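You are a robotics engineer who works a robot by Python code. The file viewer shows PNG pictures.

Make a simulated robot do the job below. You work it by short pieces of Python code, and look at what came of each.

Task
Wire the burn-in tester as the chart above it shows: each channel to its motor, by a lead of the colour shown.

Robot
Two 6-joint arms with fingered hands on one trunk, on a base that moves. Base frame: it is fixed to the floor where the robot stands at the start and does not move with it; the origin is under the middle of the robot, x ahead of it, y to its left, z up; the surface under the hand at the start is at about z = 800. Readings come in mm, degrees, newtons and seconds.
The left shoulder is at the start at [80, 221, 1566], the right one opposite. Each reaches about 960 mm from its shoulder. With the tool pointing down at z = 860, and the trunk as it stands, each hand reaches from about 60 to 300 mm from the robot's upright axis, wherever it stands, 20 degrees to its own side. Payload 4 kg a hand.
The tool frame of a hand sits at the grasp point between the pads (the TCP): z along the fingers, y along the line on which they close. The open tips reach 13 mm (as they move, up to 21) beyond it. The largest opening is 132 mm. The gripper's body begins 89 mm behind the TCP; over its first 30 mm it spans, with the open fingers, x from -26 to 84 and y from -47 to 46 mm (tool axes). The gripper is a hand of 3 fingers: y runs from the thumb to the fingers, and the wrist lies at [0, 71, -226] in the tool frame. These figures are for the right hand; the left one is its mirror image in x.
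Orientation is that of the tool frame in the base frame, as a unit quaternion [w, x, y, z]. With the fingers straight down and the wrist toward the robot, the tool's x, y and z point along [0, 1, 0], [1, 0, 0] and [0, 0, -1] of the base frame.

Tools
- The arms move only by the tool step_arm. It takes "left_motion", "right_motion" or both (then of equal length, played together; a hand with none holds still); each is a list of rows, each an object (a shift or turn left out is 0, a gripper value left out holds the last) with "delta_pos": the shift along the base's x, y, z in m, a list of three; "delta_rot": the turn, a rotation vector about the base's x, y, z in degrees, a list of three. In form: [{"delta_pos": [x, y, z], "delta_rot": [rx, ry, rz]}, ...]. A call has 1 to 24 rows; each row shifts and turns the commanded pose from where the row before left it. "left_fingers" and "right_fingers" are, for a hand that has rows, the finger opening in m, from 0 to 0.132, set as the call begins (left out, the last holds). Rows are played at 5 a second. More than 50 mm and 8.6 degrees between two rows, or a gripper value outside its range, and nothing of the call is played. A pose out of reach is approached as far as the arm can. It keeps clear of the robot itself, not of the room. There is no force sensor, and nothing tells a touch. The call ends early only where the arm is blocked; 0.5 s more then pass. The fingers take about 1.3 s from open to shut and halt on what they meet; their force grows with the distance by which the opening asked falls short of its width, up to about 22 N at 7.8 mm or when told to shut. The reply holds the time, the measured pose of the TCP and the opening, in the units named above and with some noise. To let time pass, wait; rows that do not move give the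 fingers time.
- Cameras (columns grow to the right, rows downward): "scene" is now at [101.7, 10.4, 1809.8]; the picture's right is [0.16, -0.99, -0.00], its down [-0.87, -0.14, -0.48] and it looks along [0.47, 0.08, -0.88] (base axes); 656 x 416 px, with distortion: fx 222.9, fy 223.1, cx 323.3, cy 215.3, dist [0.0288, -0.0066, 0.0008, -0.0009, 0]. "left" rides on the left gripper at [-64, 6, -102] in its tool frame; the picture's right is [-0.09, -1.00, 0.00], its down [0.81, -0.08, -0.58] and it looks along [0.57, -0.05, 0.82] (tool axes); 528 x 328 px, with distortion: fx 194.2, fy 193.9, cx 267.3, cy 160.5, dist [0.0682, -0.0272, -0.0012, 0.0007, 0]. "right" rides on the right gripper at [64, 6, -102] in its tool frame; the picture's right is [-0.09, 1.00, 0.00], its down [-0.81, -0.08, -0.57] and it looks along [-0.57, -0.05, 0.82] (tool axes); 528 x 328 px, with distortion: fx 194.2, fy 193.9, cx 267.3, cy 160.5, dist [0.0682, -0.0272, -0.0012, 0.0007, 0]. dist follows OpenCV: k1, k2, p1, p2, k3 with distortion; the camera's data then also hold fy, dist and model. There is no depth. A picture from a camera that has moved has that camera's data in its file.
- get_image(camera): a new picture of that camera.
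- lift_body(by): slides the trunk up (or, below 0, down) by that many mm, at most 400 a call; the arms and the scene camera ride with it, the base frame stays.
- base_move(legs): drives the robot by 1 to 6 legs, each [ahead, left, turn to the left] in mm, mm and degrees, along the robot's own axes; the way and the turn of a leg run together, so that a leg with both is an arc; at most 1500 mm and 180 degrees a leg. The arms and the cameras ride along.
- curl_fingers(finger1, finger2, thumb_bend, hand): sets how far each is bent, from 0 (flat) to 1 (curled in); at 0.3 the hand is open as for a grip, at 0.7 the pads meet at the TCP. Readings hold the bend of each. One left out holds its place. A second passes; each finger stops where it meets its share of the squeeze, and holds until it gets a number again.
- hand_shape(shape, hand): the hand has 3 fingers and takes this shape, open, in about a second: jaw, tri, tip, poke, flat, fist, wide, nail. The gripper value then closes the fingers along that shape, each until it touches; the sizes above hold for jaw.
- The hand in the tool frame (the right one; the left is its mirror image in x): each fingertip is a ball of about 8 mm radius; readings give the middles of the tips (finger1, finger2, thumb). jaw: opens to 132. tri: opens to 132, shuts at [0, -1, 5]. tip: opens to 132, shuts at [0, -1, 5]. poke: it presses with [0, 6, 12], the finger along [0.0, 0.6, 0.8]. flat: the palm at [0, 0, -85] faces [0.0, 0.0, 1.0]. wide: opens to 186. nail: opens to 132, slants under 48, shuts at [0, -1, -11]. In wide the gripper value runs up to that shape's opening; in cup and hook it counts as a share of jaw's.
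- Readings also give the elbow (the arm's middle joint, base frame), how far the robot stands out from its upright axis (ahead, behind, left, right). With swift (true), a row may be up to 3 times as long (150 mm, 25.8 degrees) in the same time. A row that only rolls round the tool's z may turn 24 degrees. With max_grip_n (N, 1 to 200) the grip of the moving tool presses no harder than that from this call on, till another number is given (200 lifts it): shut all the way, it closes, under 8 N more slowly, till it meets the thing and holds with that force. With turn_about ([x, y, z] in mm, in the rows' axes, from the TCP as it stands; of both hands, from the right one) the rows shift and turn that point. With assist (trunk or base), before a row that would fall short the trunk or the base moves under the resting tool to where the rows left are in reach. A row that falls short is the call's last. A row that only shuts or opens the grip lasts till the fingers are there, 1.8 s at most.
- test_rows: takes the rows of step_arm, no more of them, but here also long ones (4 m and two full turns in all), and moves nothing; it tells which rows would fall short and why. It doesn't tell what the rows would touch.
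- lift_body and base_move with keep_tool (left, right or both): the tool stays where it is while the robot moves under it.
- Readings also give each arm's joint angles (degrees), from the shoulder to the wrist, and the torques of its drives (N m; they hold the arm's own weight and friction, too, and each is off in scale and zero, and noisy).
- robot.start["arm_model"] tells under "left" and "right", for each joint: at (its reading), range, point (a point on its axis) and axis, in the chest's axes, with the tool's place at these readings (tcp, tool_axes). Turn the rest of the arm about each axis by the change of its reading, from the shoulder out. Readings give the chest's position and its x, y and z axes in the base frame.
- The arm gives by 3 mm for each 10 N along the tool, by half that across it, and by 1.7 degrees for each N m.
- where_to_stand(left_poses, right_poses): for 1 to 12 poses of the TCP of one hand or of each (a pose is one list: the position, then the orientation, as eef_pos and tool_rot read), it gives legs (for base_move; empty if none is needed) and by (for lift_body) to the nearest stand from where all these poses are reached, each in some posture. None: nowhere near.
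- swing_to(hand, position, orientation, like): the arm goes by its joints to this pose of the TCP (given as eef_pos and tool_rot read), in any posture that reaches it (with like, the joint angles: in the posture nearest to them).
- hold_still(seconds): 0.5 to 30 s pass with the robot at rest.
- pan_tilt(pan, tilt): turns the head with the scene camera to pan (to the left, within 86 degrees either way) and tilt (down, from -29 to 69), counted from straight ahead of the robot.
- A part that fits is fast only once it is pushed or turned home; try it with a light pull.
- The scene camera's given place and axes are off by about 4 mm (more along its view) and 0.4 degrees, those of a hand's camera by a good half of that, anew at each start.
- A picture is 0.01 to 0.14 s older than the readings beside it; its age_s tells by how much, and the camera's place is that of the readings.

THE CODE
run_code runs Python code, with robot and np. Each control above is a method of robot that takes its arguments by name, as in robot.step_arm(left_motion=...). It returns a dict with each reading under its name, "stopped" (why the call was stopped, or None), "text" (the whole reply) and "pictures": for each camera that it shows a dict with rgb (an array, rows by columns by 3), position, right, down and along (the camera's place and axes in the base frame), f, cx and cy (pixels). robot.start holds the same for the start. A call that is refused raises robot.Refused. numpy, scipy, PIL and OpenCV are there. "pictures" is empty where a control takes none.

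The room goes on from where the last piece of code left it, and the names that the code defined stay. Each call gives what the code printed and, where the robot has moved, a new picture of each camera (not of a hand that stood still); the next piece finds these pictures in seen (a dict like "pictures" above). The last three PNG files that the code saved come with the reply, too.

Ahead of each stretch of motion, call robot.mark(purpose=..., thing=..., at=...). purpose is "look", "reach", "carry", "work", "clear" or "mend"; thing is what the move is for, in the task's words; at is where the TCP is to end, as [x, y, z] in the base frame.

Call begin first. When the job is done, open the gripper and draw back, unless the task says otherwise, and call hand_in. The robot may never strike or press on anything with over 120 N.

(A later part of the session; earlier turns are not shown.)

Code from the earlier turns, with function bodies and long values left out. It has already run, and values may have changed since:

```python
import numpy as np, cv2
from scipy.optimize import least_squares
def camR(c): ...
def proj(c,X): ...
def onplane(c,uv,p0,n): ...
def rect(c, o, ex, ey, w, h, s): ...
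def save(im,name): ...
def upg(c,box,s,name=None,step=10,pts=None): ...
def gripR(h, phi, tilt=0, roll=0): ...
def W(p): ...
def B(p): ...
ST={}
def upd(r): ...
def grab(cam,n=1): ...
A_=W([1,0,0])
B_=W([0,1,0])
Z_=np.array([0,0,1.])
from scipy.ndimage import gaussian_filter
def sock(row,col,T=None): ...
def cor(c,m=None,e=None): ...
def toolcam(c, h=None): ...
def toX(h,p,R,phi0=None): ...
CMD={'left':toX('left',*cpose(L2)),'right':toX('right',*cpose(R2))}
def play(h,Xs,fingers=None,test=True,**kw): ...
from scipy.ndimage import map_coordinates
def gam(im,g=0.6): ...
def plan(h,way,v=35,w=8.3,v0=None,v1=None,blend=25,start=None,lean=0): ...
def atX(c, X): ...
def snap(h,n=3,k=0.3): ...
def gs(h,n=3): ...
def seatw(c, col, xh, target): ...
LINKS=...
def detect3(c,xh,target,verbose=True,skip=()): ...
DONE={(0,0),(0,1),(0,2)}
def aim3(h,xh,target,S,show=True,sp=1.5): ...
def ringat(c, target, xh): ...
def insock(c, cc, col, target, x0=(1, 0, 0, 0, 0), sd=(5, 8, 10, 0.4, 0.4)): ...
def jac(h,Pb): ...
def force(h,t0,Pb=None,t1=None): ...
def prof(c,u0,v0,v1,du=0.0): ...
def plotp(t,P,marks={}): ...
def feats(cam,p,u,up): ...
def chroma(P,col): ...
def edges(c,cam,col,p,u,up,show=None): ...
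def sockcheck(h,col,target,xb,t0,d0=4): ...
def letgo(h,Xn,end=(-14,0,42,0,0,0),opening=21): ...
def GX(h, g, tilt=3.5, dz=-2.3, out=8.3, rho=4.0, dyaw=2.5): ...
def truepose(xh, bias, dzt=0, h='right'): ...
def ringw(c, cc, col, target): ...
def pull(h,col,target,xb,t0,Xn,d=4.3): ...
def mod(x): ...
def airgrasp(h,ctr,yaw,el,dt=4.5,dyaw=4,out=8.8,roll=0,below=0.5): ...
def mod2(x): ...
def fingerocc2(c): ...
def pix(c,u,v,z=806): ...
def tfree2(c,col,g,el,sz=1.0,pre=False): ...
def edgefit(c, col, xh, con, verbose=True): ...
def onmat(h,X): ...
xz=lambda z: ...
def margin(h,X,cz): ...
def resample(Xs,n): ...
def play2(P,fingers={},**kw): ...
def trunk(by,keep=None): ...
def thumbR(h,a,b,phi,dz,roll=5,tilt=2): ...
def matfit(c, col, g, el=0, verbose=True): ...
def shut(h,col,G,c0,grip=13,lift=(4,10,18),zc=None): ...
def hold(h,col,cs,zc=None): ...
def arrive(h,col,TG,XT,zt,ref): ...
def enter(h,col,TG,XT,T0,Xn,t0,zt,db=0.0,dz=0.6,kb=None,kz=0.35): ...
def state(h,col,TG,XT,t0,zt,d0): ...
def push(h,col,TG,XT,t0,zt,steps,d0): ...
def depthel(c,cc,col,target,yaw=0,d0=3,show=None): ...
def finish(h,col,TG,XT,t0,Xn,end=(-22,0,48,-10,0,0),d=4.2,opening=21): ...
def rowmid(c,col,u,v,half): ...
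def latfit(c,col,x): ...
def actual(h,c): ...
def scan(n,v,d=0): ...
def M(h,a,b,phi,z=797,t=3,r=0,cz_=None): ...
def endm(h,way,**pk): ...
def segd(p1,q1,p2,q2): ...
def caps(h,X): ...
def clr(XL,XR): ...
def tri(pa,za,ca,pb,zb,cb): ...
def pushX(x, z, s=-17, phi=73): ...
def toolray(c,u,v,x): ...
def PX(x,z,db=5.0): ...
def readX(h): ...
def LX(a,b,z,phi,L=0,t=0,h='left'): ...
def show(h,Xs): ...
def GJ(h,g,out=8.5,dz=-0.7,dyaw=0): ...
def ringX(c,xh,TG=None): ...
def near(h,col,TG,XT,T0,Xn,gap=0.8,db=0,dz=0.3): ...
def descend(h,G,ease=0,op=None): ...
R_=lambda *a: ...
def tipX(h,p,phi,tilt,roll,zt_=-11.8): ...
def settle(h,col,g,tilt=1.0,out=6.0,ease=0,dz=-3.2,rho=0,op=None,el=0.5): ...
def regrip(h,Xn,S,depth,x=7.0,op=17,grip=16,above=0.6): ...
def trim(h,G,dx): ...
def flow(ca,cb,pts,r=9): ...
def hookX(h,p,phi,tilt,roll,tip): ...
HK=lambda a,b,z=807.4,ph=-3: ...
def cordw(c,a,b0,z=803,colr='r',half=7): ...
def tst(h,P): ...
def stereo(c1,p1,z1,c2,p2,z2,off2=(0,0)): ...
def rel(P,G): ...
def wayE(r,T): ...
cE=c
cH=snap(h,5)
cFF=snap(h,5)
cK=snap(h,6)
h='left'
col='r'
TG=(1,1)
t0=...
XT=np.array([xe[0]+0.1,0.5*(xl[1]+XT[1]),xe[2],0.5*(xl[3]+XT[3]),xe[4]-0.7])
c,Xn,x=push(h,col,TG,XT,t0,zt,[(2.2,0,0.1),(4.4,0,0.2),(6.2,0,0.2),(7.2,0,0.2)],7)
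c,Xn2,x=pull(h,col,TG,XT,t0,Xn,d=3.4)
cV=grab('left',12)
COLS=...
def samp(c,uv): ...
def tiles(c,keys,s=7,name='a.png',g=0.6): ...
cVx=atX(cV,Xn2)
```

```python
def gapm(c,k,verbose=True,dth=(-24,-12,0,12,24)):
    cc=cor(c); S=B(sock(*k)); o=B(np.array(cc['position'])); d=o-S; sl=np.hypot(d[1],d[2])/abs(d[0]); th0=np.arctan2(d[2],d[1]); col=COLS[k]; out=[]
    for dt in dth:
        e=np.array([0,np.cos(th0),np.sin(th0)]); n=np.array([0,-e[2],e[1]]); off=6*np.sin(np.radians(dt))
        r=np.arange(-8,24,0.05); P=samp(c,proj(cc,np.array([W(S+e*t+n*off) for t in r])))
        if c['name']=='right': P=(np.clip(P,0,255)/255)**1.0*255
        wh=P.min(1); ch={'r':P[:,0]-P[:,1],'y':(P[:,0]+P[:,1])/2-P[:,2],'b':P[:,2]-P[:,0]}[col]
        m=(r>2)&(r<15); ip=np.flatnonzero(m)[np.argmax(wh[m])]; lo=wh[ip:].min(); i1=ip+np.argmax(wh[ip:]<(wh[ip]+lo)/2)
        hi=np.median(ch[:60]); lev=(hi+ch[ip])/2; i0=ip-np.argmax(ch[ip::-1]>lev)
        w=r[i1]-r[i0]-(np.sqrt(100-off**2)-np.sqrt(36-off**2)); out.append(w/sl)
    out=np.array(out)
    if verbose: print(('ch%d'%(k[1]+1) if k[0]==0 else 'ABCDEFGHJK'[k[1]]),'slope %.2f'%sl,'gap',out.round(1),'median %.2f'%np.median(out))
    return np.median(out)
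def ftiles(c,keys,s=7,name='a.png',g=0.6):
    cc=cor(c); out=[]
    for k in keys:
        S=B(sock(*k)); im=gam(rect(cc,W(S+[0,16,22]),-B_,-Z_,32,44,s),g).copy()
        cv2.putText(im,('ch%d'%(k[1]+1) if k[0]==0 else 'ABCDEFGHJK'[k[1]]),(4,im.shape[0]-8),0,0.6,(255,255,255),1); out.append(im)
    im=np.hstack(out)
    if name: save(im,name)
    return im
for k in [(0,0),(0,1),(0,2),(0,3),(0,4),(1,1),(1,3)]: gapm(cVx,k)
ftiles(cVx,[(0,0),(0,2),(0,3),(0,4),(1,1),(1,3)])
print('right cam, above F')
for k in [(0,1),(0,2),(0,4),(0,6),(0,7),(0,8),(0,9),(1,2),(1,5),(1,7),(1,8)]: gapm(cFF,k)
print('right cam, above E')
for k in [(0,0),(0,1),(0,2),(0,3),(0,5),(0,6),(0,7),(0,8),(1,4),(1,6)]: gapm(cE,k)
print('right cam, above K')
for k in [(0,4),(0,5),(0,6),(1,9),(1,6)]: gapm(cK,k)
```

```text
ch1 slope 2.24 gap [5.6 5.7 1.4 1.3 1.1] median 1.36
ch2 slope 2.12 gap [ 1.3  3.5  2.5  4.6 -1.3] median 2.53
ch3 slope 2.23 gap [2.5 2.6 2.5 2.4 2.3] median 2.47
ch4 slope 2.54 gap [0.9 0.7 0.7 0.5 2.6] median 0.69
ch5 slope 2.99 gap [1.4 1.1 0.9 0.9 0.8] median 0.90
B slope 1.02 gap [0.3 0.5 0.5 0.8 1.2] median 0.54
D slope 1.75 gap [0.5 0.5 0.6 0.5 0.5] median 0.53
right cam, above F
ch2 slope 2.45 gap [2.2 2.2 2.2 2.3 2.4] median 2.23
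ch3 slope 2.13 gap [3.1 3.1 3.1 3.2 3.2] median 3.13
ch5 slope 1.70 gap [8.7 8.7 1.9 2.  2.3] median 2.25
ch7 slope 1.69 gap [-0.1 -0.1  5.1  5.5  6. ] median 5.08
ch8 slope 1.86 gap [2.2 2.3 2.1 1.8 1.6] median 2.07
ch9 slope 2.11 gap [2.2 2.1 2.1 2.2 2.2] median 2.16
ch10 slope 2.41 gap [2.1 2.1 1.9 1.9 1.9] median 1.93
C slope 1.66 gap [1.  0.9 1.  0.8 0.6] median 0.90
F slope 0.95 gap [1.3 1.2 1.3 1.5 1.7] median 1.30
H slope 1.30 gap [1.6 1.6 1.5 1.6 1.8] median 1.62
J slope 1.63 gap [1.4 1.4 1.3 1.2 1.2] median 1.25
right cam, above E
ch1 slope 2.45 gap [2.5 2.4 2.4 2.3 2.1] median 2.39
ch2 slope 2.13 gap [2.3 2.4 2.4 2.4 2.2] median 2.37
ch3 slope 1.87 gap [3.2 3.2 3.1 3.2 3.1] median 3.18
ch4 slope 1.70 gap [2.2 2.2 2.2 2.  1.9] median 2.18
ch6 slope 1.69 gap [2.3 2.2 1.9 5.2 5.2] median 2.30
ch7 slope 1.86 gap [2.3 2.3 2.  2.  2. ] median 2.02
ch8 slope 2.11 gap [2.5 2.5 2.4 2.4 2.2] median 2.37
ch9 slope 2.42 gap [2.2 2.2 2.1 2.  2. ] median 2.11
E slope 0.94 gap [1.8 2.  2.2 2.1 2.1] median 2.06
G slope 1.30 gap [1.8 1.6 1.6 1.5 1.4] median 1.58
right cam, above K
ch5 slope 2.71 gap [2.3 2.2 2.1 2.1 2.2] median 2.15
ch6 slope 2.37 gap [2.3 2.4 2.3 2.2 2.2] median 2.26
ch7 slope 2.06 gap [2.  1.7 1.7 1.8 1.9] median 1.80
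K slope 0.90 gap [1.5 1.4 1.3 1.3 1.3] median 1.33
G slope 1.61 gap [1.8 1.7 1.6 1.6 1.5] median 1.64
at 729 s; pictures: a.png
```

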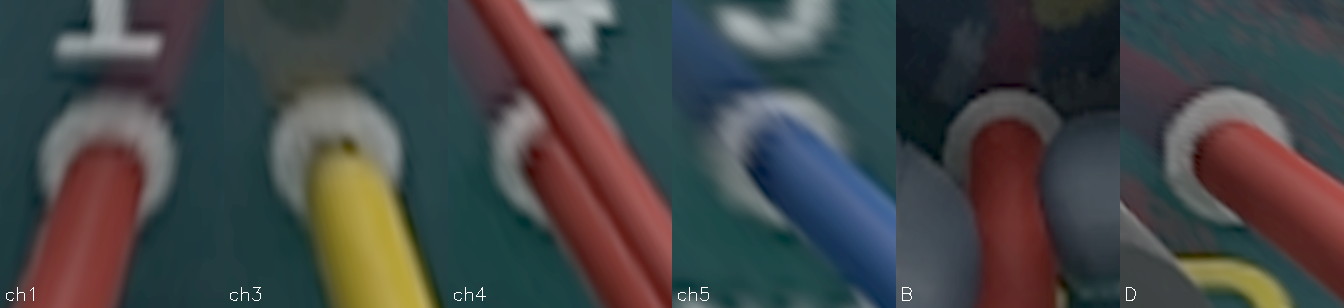

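```python
DONE.add(TG); letgo(h,Xn2,(-40,0,44,0,5,0),21)
cB=snap(h,12)
save(gam(upg(cB,(0,0,528,260),2.5,step=0),0.6),'b.png')
for k in [(0,0),(0,1),(0,2),(0,3),(0,4),(0,5),(1,0),(1,1),(1,2),(1,3),(1,4)]: gapm(cB,k)
print('H from above'); gapm(cH,(1,7))
ftiles(cB,[(0,0),(0,1),(0,2),(0,3),(0,4),(1,4)])
cs_=grab('scene',16); save(gam(upg(cs_,(265,190,365,290),11,step=0),0.7),'c.png')
```

```text
left t=730.8 cmd [735.6 459.6 970.6  -5.5   8.6   0. ] read-cmd [-2.1 -0.1 -0.8 -0.1 -0.2 -0.3] cam-cmd [-0.68  0.29  0.05 -0.14 -0.29 -0.1 ]
   w=20.5 tips=[[-12.1, 18.2, -11.4], [11.7, 18.0, -11.3], [-0.9, -19.0, -11.6]] bend=[0.69, 0.69, 0.48] tq=[-0.16, 9.07, 0.46, 5.07, -0.09, 0.22, -0.06]
ch1 slope 1.70 gap [1.9 2.  2.  1.9 1.3] median 1.94
ch2 slope 1.64 gap [1.2 1.3 1.4 1.3 0.3] median 1.28
ch3 slope 1.70 gap [2.5 2.3 2.4 4.1 3.3] median 2.52
ch4 slope 1.88 gap [0.2 0.5 0.4 0.9 1. ] median 0.50
ch5 slope 2.14 gap [1.5 1.4 1.1 1.1 1.2] median 1.21
ch6 slope 2.45 gap [1.3 1.4 1.2 1.4 1.5] median 1.36
A slope 1.04 gap [ 7.5 11.6  4.7  3.6 -2.2] median 4.75
B slope 0.94 gap [0.4 0.4 0.2 0.3 0.4] median 0.36
C slope 1.04 gap [ 0.4  5.1  8.9 14.8  1.9] median 5.13
D slope 1.31 gap [3.2 3.2 3.5 2.3 4. ] median 3.24
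E slope 1.66 gap [0.7 0.8 0.9 0.8 0.9] median 0.81
H from above
H slope 0.93 gap [1.5 1.4 1.6 1.4 1.4] median 1.40
at 731 s; pictures: scene, left, b.png, a.png, c.png
```

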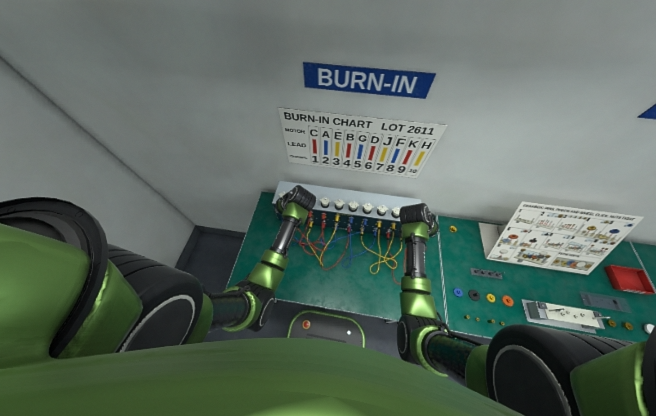

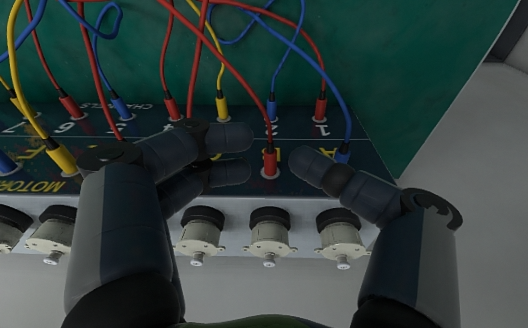

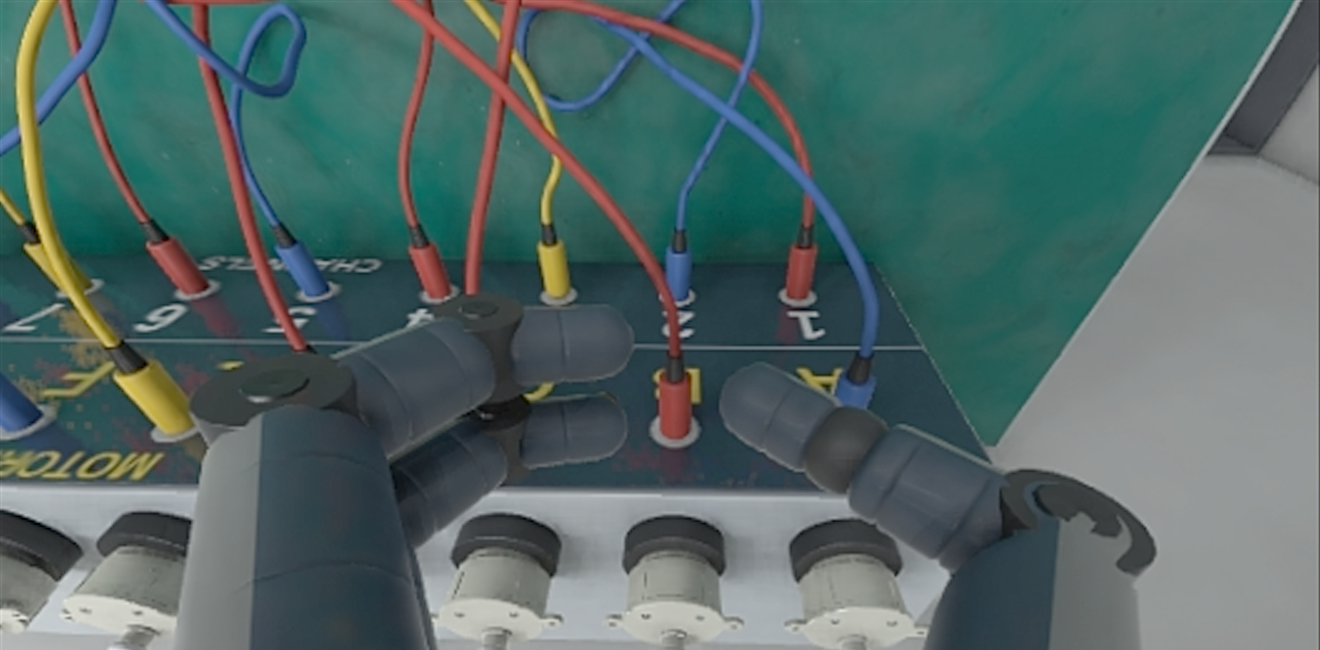

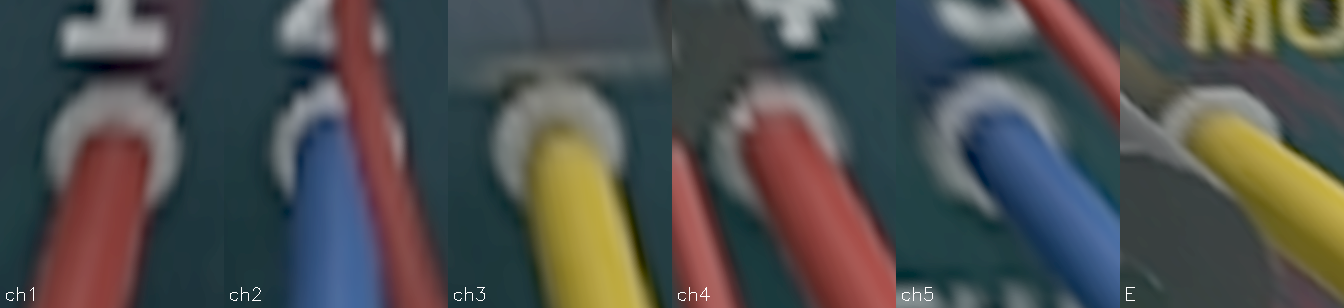

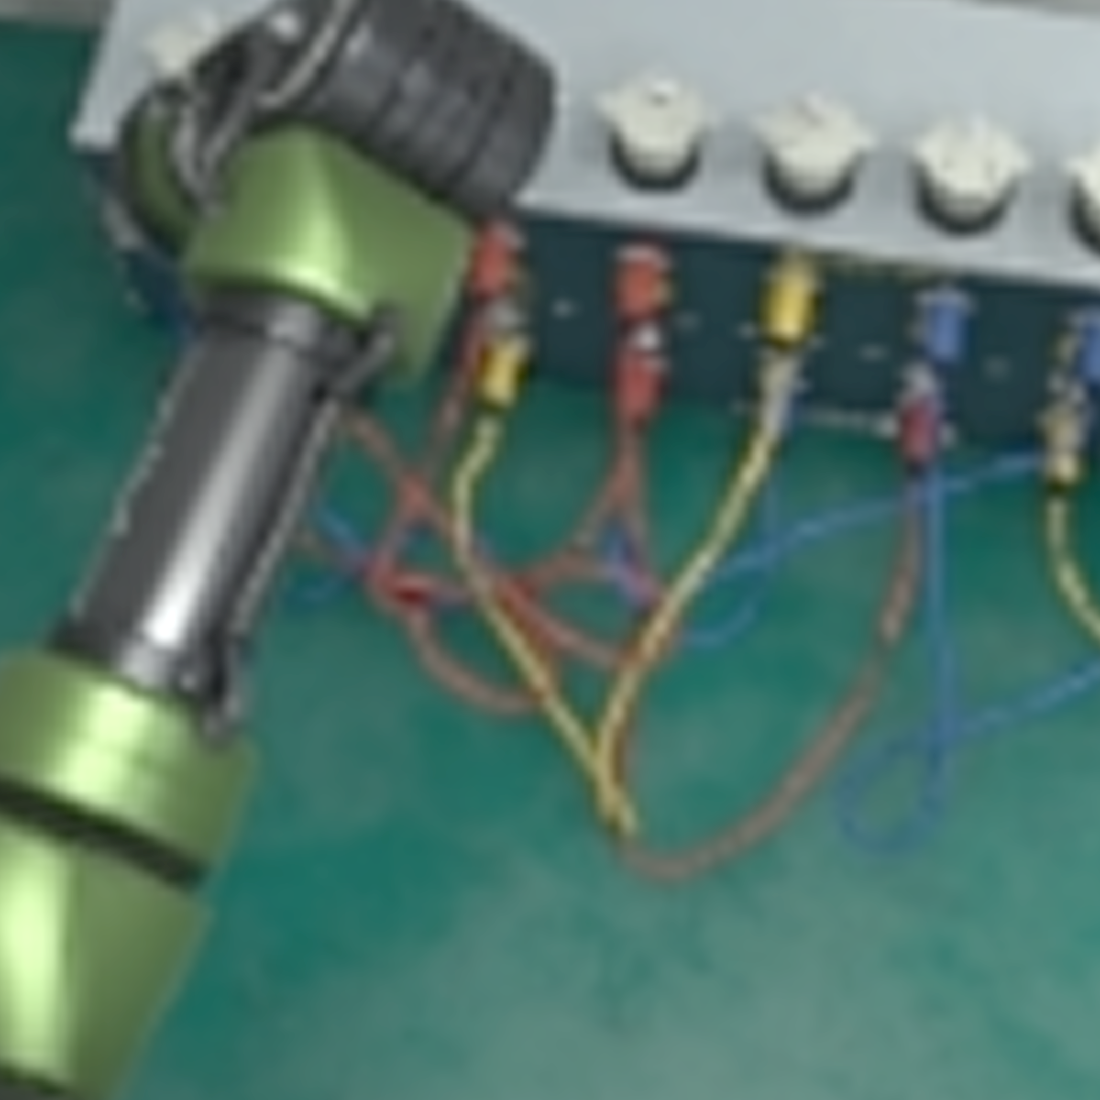

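```python
def TX(a,b,z,phi,t,h='left'):
    R=gripR(h,phi,t,0); return np.r_[np.array([a,b,z])-R@np.array([0,-0.6,-11.8]),phi,t,0]
S3=B(sock(0,2)); S1=B(sock(0,0)); print(S3,S1)
print(gripR('left',0,40,0).round(2))
for T in ((728,398,968),(742,398,885),(774,398,839.5),(774,522,839.5)):
    X=TX(*T,0,41); print(X.round(1),M('left',X[0],X[1],0,X[2],41,0))
way=[TX(715,430,980,-2,26),TX(728,398,968,0,41)]
P=plan('left',way,v=25); show('left',P); print(tst('left',P))
print(LINKS.keys() if hasattr(LINKS,'keys') else LINKS)
```

```text
[793.28 397.79 839.52] [793.04 521.76 839.52]
[[ 0.77  0.    0.64]
 [ 0.   -1.    0.  ]
 [ 0.64  0.   -0.77]]
[735.7 397.4 959.1   0.   41.    0. ] 38(e 93)
[749.7 397.4 876.1   0.   41.    0. ] 47(e 72)
[781.7 397.4 830.6   0.   41.    0. ] 49(e 51)
[781.7 521.4 830.6   0.   41.    0. ] 55(e 57)
5 rows, margins [25, 28, 31, 35, 37, 38] err 0.0
every row is in reach
dict_keys(['right'])
at 731 s; pictures: scene
```

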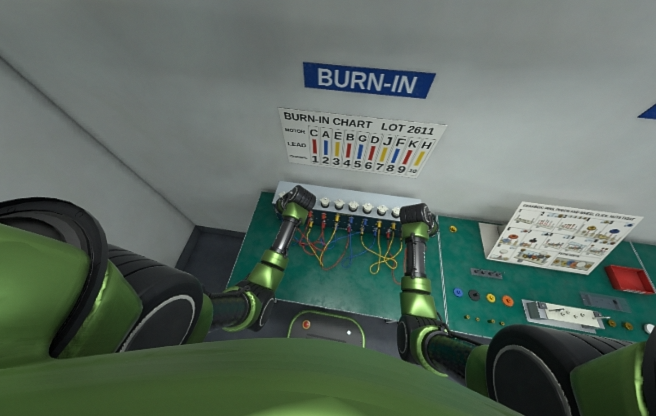

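```python
h='left'; col='y'; TG=(0,2); S=S3
robot.mark(purpose='mend',thing='yellow plug in channel 3, to press it home again',at=W(TX(774,398,839.5,0,41)[:3]).round().tolist())
play(h,P,fingers=23)
cT=snap(h,8)
save(gam(upg(cT,(0,0,528,328),2.5,step=0),0.6),'a.png')
```

```text
left t=732.4 cmd [735.7 397.4 959.1   0.   41.    0. ] read-cmd [-1.4 -1.1  0.3  0.2  0.1  0.1] cam-cmd [-1.51 -0.16  0.38  0.2   0.17  0.24]
   w=23.1 tips=[[-12.2, 20.0, -10.7], [12.4, 19.3, -9.9], [0.1, -21.3, -12.0]] bend=[0.69, 0.69, 0.48] tq=[-1.02, 5.13, -0.24, 4.88, -0.47, 0.39, 0.1]
at 732 s; pictures: scene, left, a.png
```

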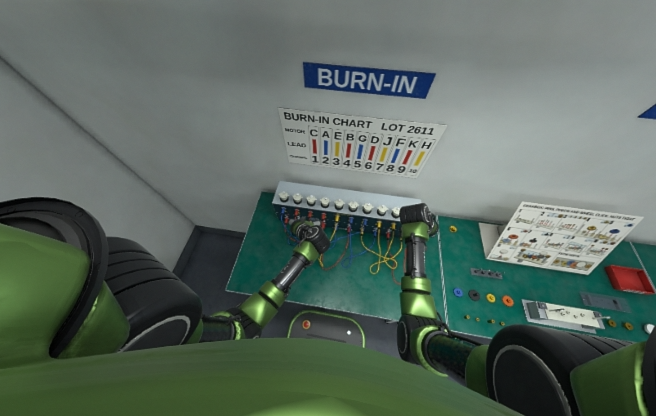

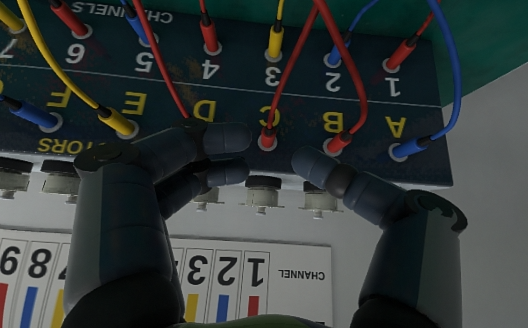

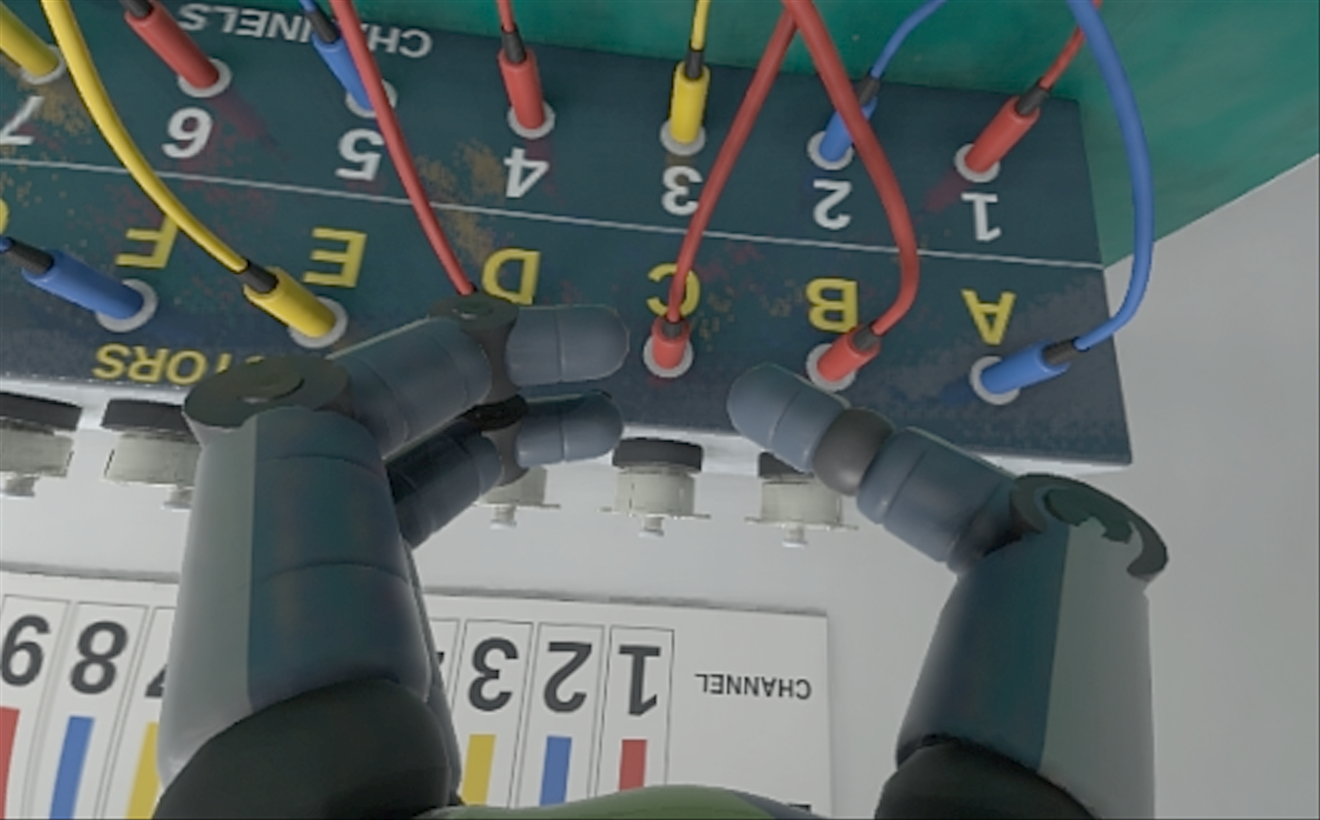

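```python
def rays(c,uv):
    cc=cor(c); o=B(np.array(cc['position'])); Q=onplane(cc,np.array(uv,float),W([700,400,800]),Z_); D=np.array([B(q)-o for q in Q]); return o,D/np.linalg.norm(D,axis=1)[:,None]
def curve3(c1,p1,c2,p2,sc=2.5):
    p1=np.array(p1)/sc-0.3; p2=np.array(p2)/sc-0.3; p2=np.vstack([a+(b-a)*s for a,b in zip(p2[:-1],p2[1:]) for s in np.linspace(0,1,30)])
    o,D=rays(c1,p1); cc2=cor(c2); out=[]
    for d in D:
        ts=np.arange(50,260,0.5); uv=proj(cc2,np.array([W(o+d*t) for t in ts])); e=np.linalg.norm(uv[:,None]-p2[None],axis=2).min(1); e[np.isnan(e)]=99
        i=np.argmin(e); out.append(np.r_[o+d*ts[i],e[i]])
    return np.array(out).round(0)
print('B\n',curve3(cT,[(880,328),(905,290),(908,230),(880,160),(840,80),(805,10)],cB,[(676,355),(668,295),(635,235),(580,170),(500,90),(450,45),(400,0)]))
print('C\n',curve3(cT,[(676,310),(690,245),(715,180),(750,105),(785,30)],cB,[(470,340),(472,290),(480,200),(497,100),(513,0)]))
print('D\n',curve3(cT,[(465,285),(430,225),(395,150),(365,70),(343,5)],cB,[(305,350),(275,300),(250,230),(225,130),(203,30)]))
print('A\n',curve3(cT,[(1090,340),(1130,305),(1145,230),(1135,140),(1105,55),(1085,5)],cB,[(868,350),(868,290),(845,225),(800,175),(730,115),(650,55),(600,15)]))
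```

```text
B
 [[755. 459. 934.   0.]
 [737. 457. 930.   0.]
 [672. 420. 958.   0.]
 [683. 422. 940.   1.]
 [686. 418. 923.   2.]
 [689. 413. 906.   3.]]
C
 [[744. 397. 938.   0.]
 [730. 399. 927.   0.]
 [716. 402. 919.   0.]
 [702. 406. 912.   0.]
 [692. 410. 907.   0.]]
D
 [[752. 338. 933.   0.]
 [735. 334. 926.   0.]
 [723. 329. 915.   0.]
 [710. 328. 908.   0.]
 [701. 328. 903.   0.]]
A
 [[754. 521. 933.   0.]
 [738. 518. 929.   0.]
 [727. 513. 914.   0.]
 [693. 474. 921.   0.]
 [697. 475. 898.   2.]
 [700. 477. 881.   2.]]
at 732 s; pictures: none, as the robot has not moved
```

```python
way=[TX(734,399,945,0,41),TX(739,399,915,0,41),TX(748,398,880,0,41)]
P=plan(h,way,v=16,v0=9,v1=8,blend=15)
if show(h,P):
    play(h,P)
    cT2=snap(h,8)
    save(gam(upg(cT2,(0,0,528,328),2.5,step=0),0.6),'a.png')
    cs_=grab('scene',12); save(gam(upg(cs_,(265,190,365,290),10,step=0),0.7),'c.png')
```

```text
7 rows, margins [38, 40, 41, 43, 44, 46, 47, 48] err 0.0
left t=734.3 cmd [755.7 397.4 871.1   0.   41.    0. ] read-cmd [-1.  -1.5  0.1  0.2  0.1  0.2] cam-cmd [-1.34  0.17  1.07  0.21  0.07  0.18]
   w=21.6 tips=[[-12.2, 20.0, -10.7], [12.4, 19.3, -9.9], [-0.3, -20.3, -11.0]] bend=[0.69, 0.68, 0.48] tq=[-1.0, 6.79, -0.95, 4.45, -0.18, 0.24, 0.06]
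at 734 s; pictures: scene, left, a.png, c.png
```

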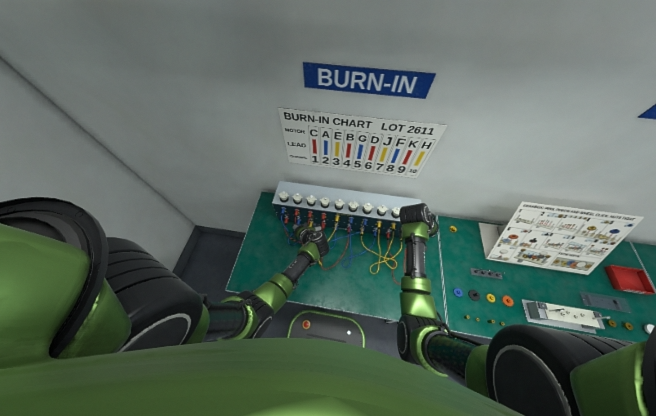

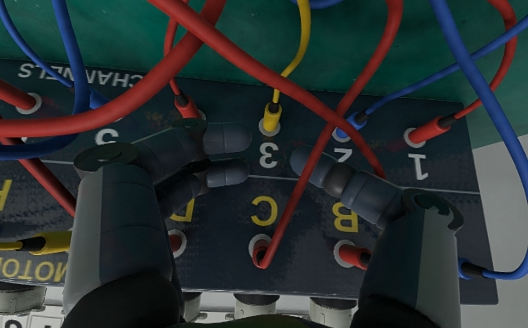

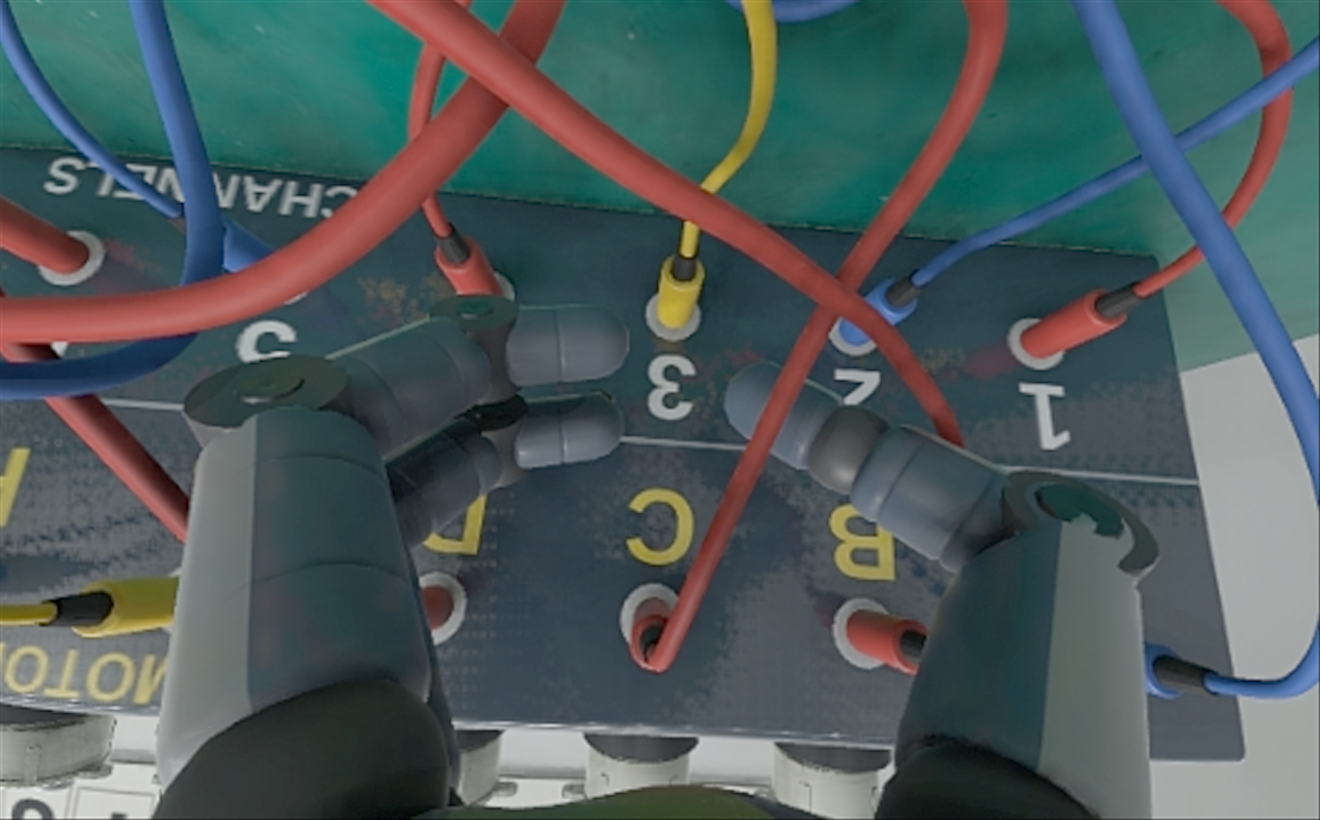

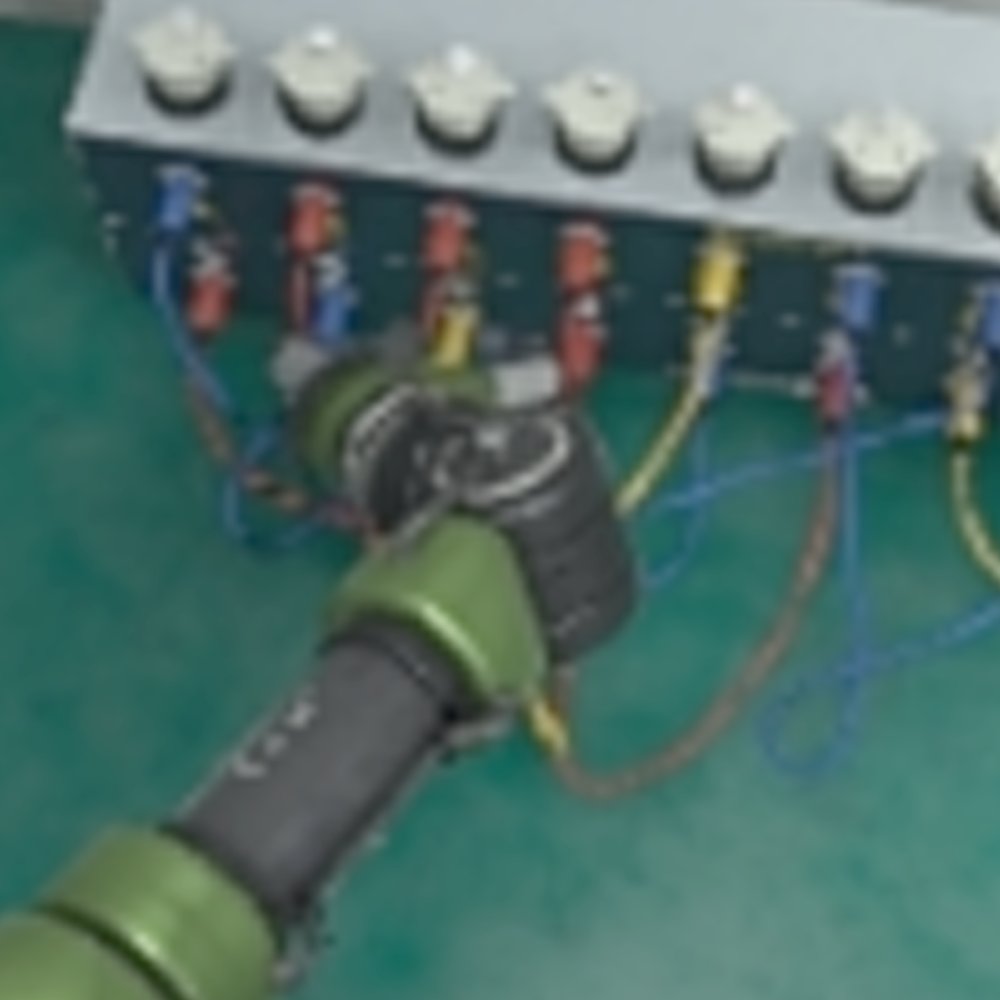

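```python
P=plan(h,[TX(769,398,850,0,41)],v=14,v0=9,v1=6)
if show(h,P):
    play(h,P)
    cT3=snap(h,8)
    save(gam(upg(cT3,(0,0,528,328),2.5,step=0),0.6),'a.png')
    cc=cor(cT3); im=gam(upg(cT3,(215,105,325,205),9,step=0),0.6).copy()
    for P_,colr in ([(S+[0,10*np.cos(t),10*np.sin(t)],(0,255,255)) for t in np.linspace(0,2*np.pi,25)]+[(S+[-26.5,6*np.cos(t),6*np.sin(t)],(255,255,255)) for t in np.linspace(0,2*np.pi,19)]):
        uv=proj(cc,W(P_)); cv2.circle(im,(int((uv[0]-215+0.5)*9),int((uv[1]-105+0.5)*9)),2,colr,-1)
    save(im,'b.png')
```

```text
4 rows, margins [48, 49, 51, 52, 53] err 0.0
left t=735.5 cmd [776.7 397.4 841.1   0.   41.    0. ] read-cmd [-0.3  0.2  1.4 -0.3 -0.   0. ] cam-cmd [-1.86 -0.05  2.33 -0.16  0.    0.13]
   w=23.2 tips=[[-12.2, 20.0, -10.7], [12.4, 19.3, -9.9], [0.2, -21.3, -12.3]] bend=[0.69, 0.68, 0.48] tq=[-0.03, 8.26, 0.03, 2.4, -0.06, 0.35, -0.03]
at 736 s; pictures: scene, left, a.png, b.png
```

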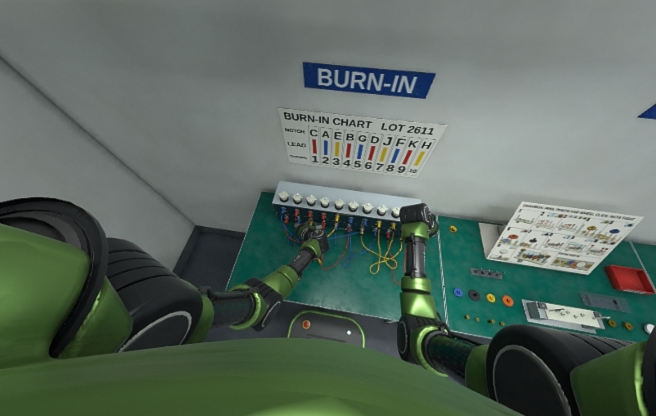

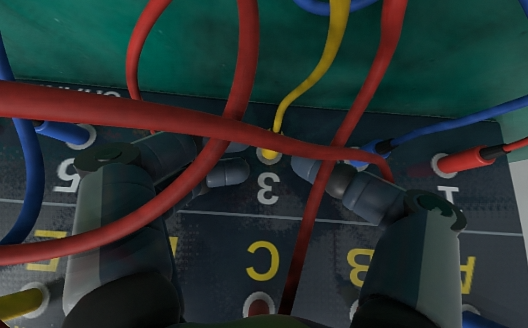

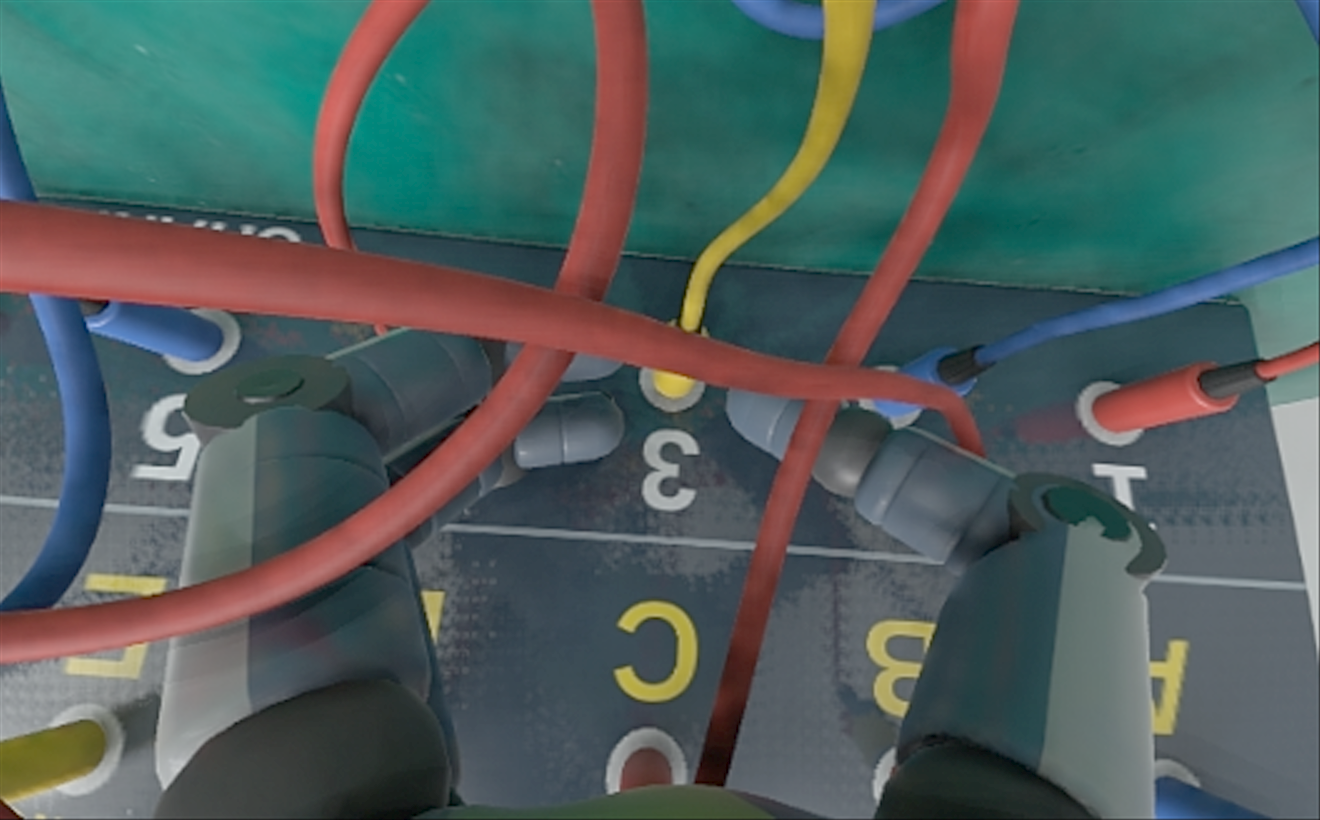

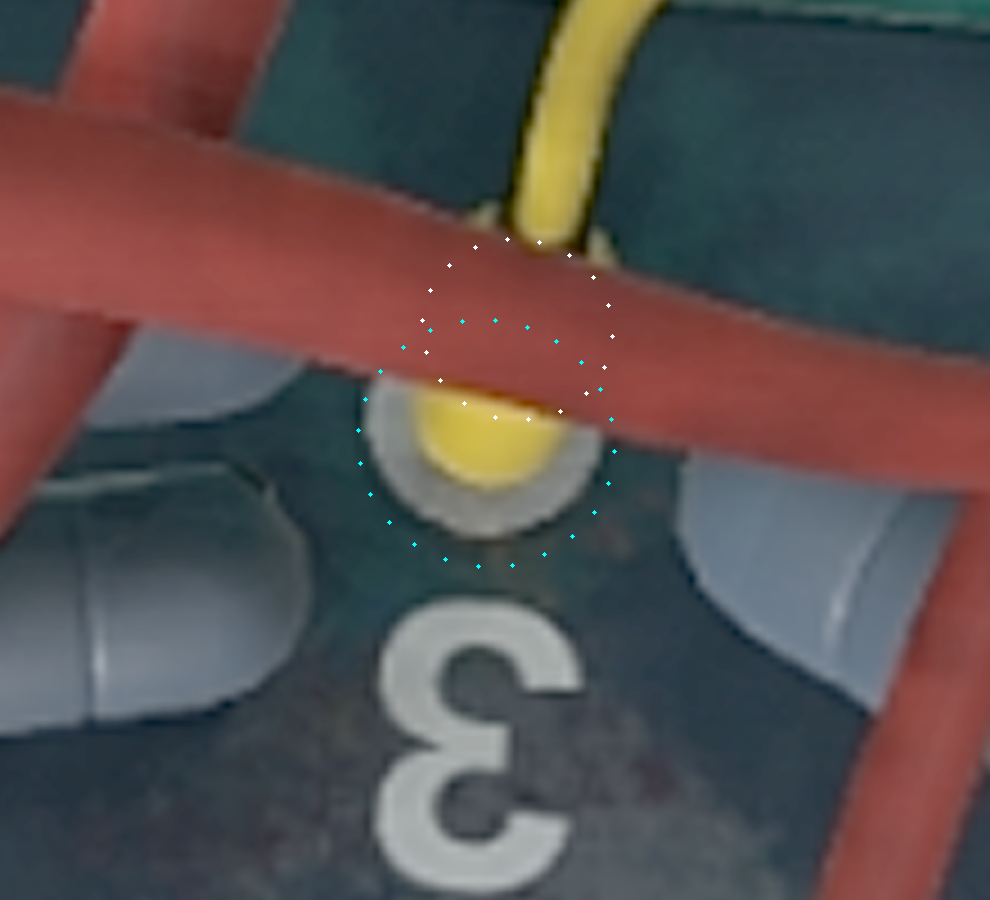

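```python
def ringloc(c,keys,sp=2.0,sr=0.12,it=3):
    e=np.zeros(7); e[6]=9.6
    for _ in range(it):
        cc=cor(c,None,e[:6]); pts=[]
        for k in keys:
            S_=B(sock(*k))
            for th in np.linspace(0,2*np.pi,48,endpoint=False):
                d=np.array([0,np.cos(th),np.sin(th)]); r=np.arange(6.0,13.5,0.1); uv=proj(cc,np.array([W(S_+d*t) for t in r]))
                if not(np.all(uv>2) and np.all(uv[:,0]<525) and np.all(uv[:,1]<325)): continue
                P=samp(c,uv); wh=P.min(1); sat=(P.max(1)-wh)/(P.max(1)+1); g=np.gradient(gaussian_filter(wh,3)); i=np.argmin(g)
                if i<10 or i>len(r)-10: continue
                if sat[i-9]>0.18 or wh[i-9]-wh[i+9]<22 or P[i+9,0]>P[i+9,1]+6 or wh[i+9]>0.6*wh[i-9]: continue
                pts.append((S_,d,uv[i],k))
        def res(e):
            cc=cor(c,None,e[:6]); o=B(np.array(cc['position'])); Q=onplane(cc,np.array([p[2] for p in pts]),sock(0,2),A_)
            return np.r_[[(np.linalg.norm((B(q)-p[0])[1:])-e[6])/0.25 for q,p in zip(Q,pts)],e[:6]/np.array([sp]*3+[sr]*3),(e[6]-9.6)/0.3]
        f=least_squares(res,e,loss='cauchy',f_scale=1.5); e=f.x
    cc=cor(c,None,e[:6]); tc=toolcam(c); R=camR(cc).T@camR(tc); p=cc['position']-R@tc['position']; Xn=toX(c['name'],p,R,CMD[c['name']][3])
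    from collections import Counter
    print('edge points',dict(Counter(p[3] for p in pts)),'r %.2f'%e[6],'actual-cmd',(Xn-CMD[c['name']]).round(2),'rms %.2f'%(np.median(abs(f.fun[:-7]))*0.25))
    return Xn,cc
Xn,cc=ringloc(cT3,[(0,0),(0,1),(0,2),(0,4),(1,2),(1,4)])
tipof=lambda X:X[:3]+gripR('left',*X[3:])@np.array([0,-0.6,-11.8])
print('tip mid',tipof(Xn),'cmd',tipof(CMD[h]))
```

```text
edge points {(0, 0): 32, (0, 1): 15, (0, 2): 25, (0, 4): 26, (1, 2): 29, (1, 4): 17} r 9.15 actual-cmd [-0.53 -0.04  1.64 -0.44  0.03 -0.  ] rms 0.07
tip mid [768.03 398.04 852.26] cmd [768.56 398.01 850.63]
at 736 s; pictures: none, as the robot has not moved
```

```python
X=CMD[h].copy(); d=np.r_[np.array([773.3,398.4,839.8])-tipof(Xn),0,0,0]
play(h,[X,X+d*0.45,X+d*0.82,X+d],test=False)
def look3(S,keys,n=8):
    c=gs(h,n); Xn,cc=ringloc(c,keys); print('tip mid - socket',(tipof(Xn)-S).round(2))
    save(gam(upg(c,(195,95,345,225),7,step=0),0.6),'b.png'); return c,Xn
K3=[(0,0),(0,1),(0,2),(0,3),(0,4),(1,2),(1,4)]
c,Xn=look3(S,K3); t0=list(ST[h+'_joint torques'])
```

```text
left t=736.7 cmd [781.6 397.8 829.3  -0.1  41.    0.1] read-cmd [-0.7 -1.4  0.6 -0.1 -0.1  0.3] cam-cmd [ 1.   -0.55  1.68 -0.1  -0.15  0.29]
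   w=23.1 tips=[[-12.2, 20.0, -10.7], [12.4, 19.3, -9.9], [-0.4, -21.5, -11.1]] bend=[0.69, 0.68, 0.48] tq=[-1.24, 8.48, -0.43, 2.89, 0.45, 0.28, 0.05]
edge points {(0, 0): 33, (0, 1): 9, (0, 2): 8, (0, 4): 28, (1, 4): 4} r 9.15 actual-cmd [-0.21 -0.51  1.78 -0.38 -0.09  0.22] rms 0.06
tip mid - socket [-19.65   0.1    0.44]
at 737 s; pictures: scene, left, b.png
```

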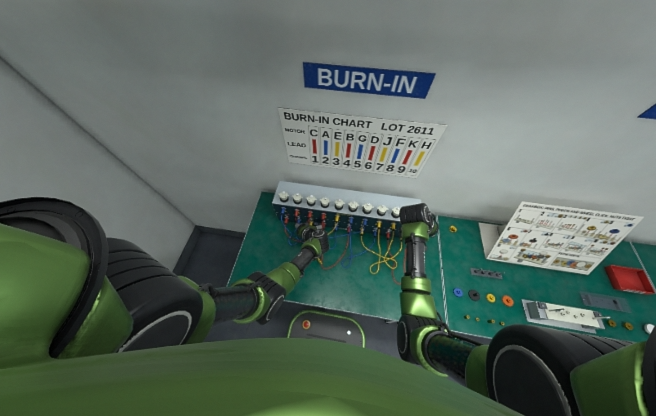

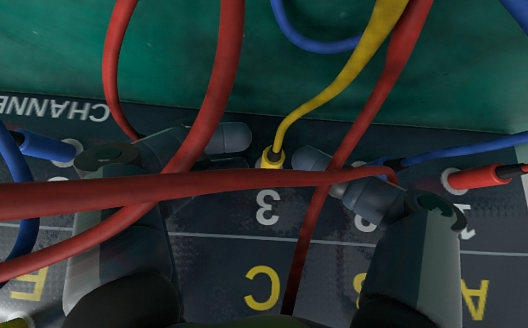

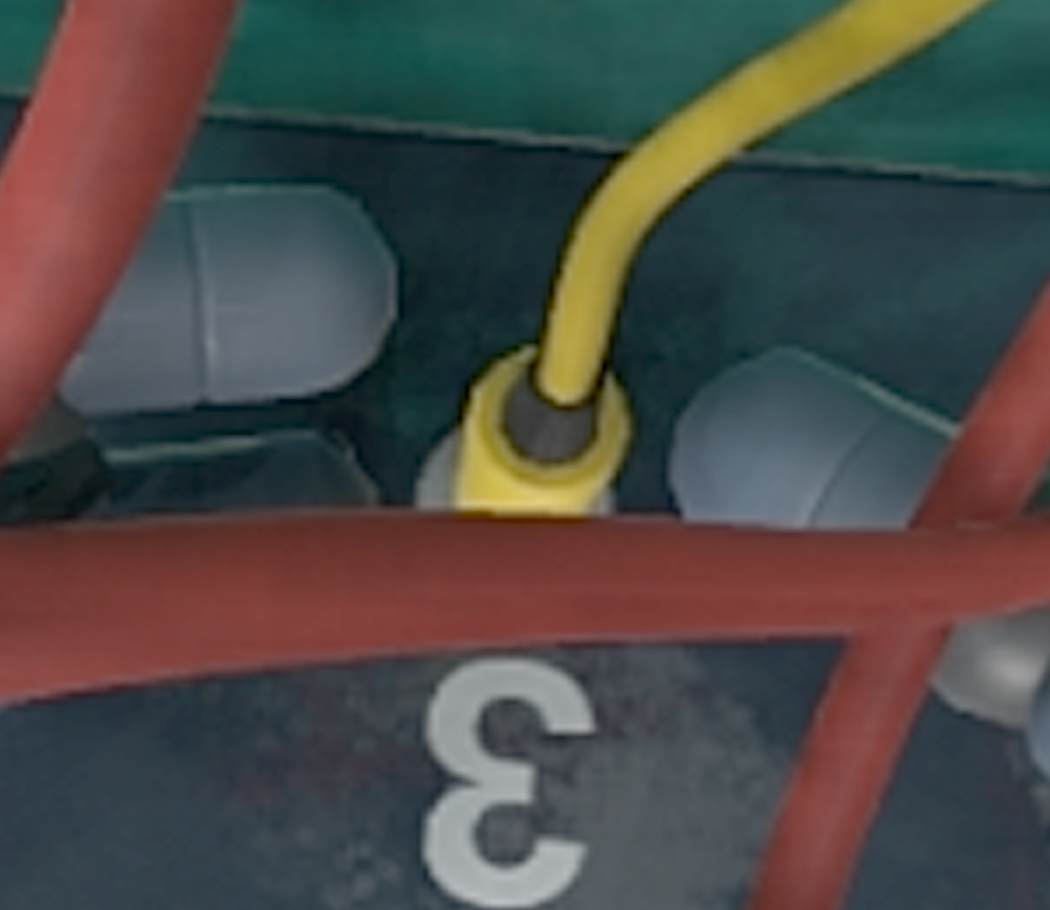

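```python
cpre=c; Xpre=Xn.copy()
upd(robot.step_arm(left_motion=[{'delta_pos':[0,0,0]}],left_fingers=0.0,max_grip_n=13))
c,Xn=look3(S,K3); force(h,t0,S); cg=c; Xg=Xn.copy()
```

```text
left t=737.8 cmd [781.6 397.8 829.3  -0.1  41.    0.1] read-cmd [-0.2 -1.8  0.7 -0.1 -0.   0.2] cam-cmd [ 0.82 -1.    1.53 -0.14 -0.12  0.17]
   w=5.6 tips=[[-11.8, 9.7, -9.8], [12.0, 11.6, -10.1], [-0.1, -13.9, -11.0]] bend=[0.74, 0.73, 0.54] tq=[-0.7, 7.6, 0.31, 2.52, 0.32, 0.42, -0.17]
edge points {(0, 0): 34, (0, 1): 11, (0, 2): 3, (0, 4): 34, (1, 4): 4} r 9.19 actual-cmd [-0.4  -0.89  1.69 -0.46 -0.07  0.08] rms 0.08
tip mid - socket [-19.84  -0.25   0.34]
force by hand [ 2.2  0.6 -2.9] resid [-0.12  0.75 -0.16  0.24 -0.05  0.16]
at 738 s; pictures: scene, left, b.png
```

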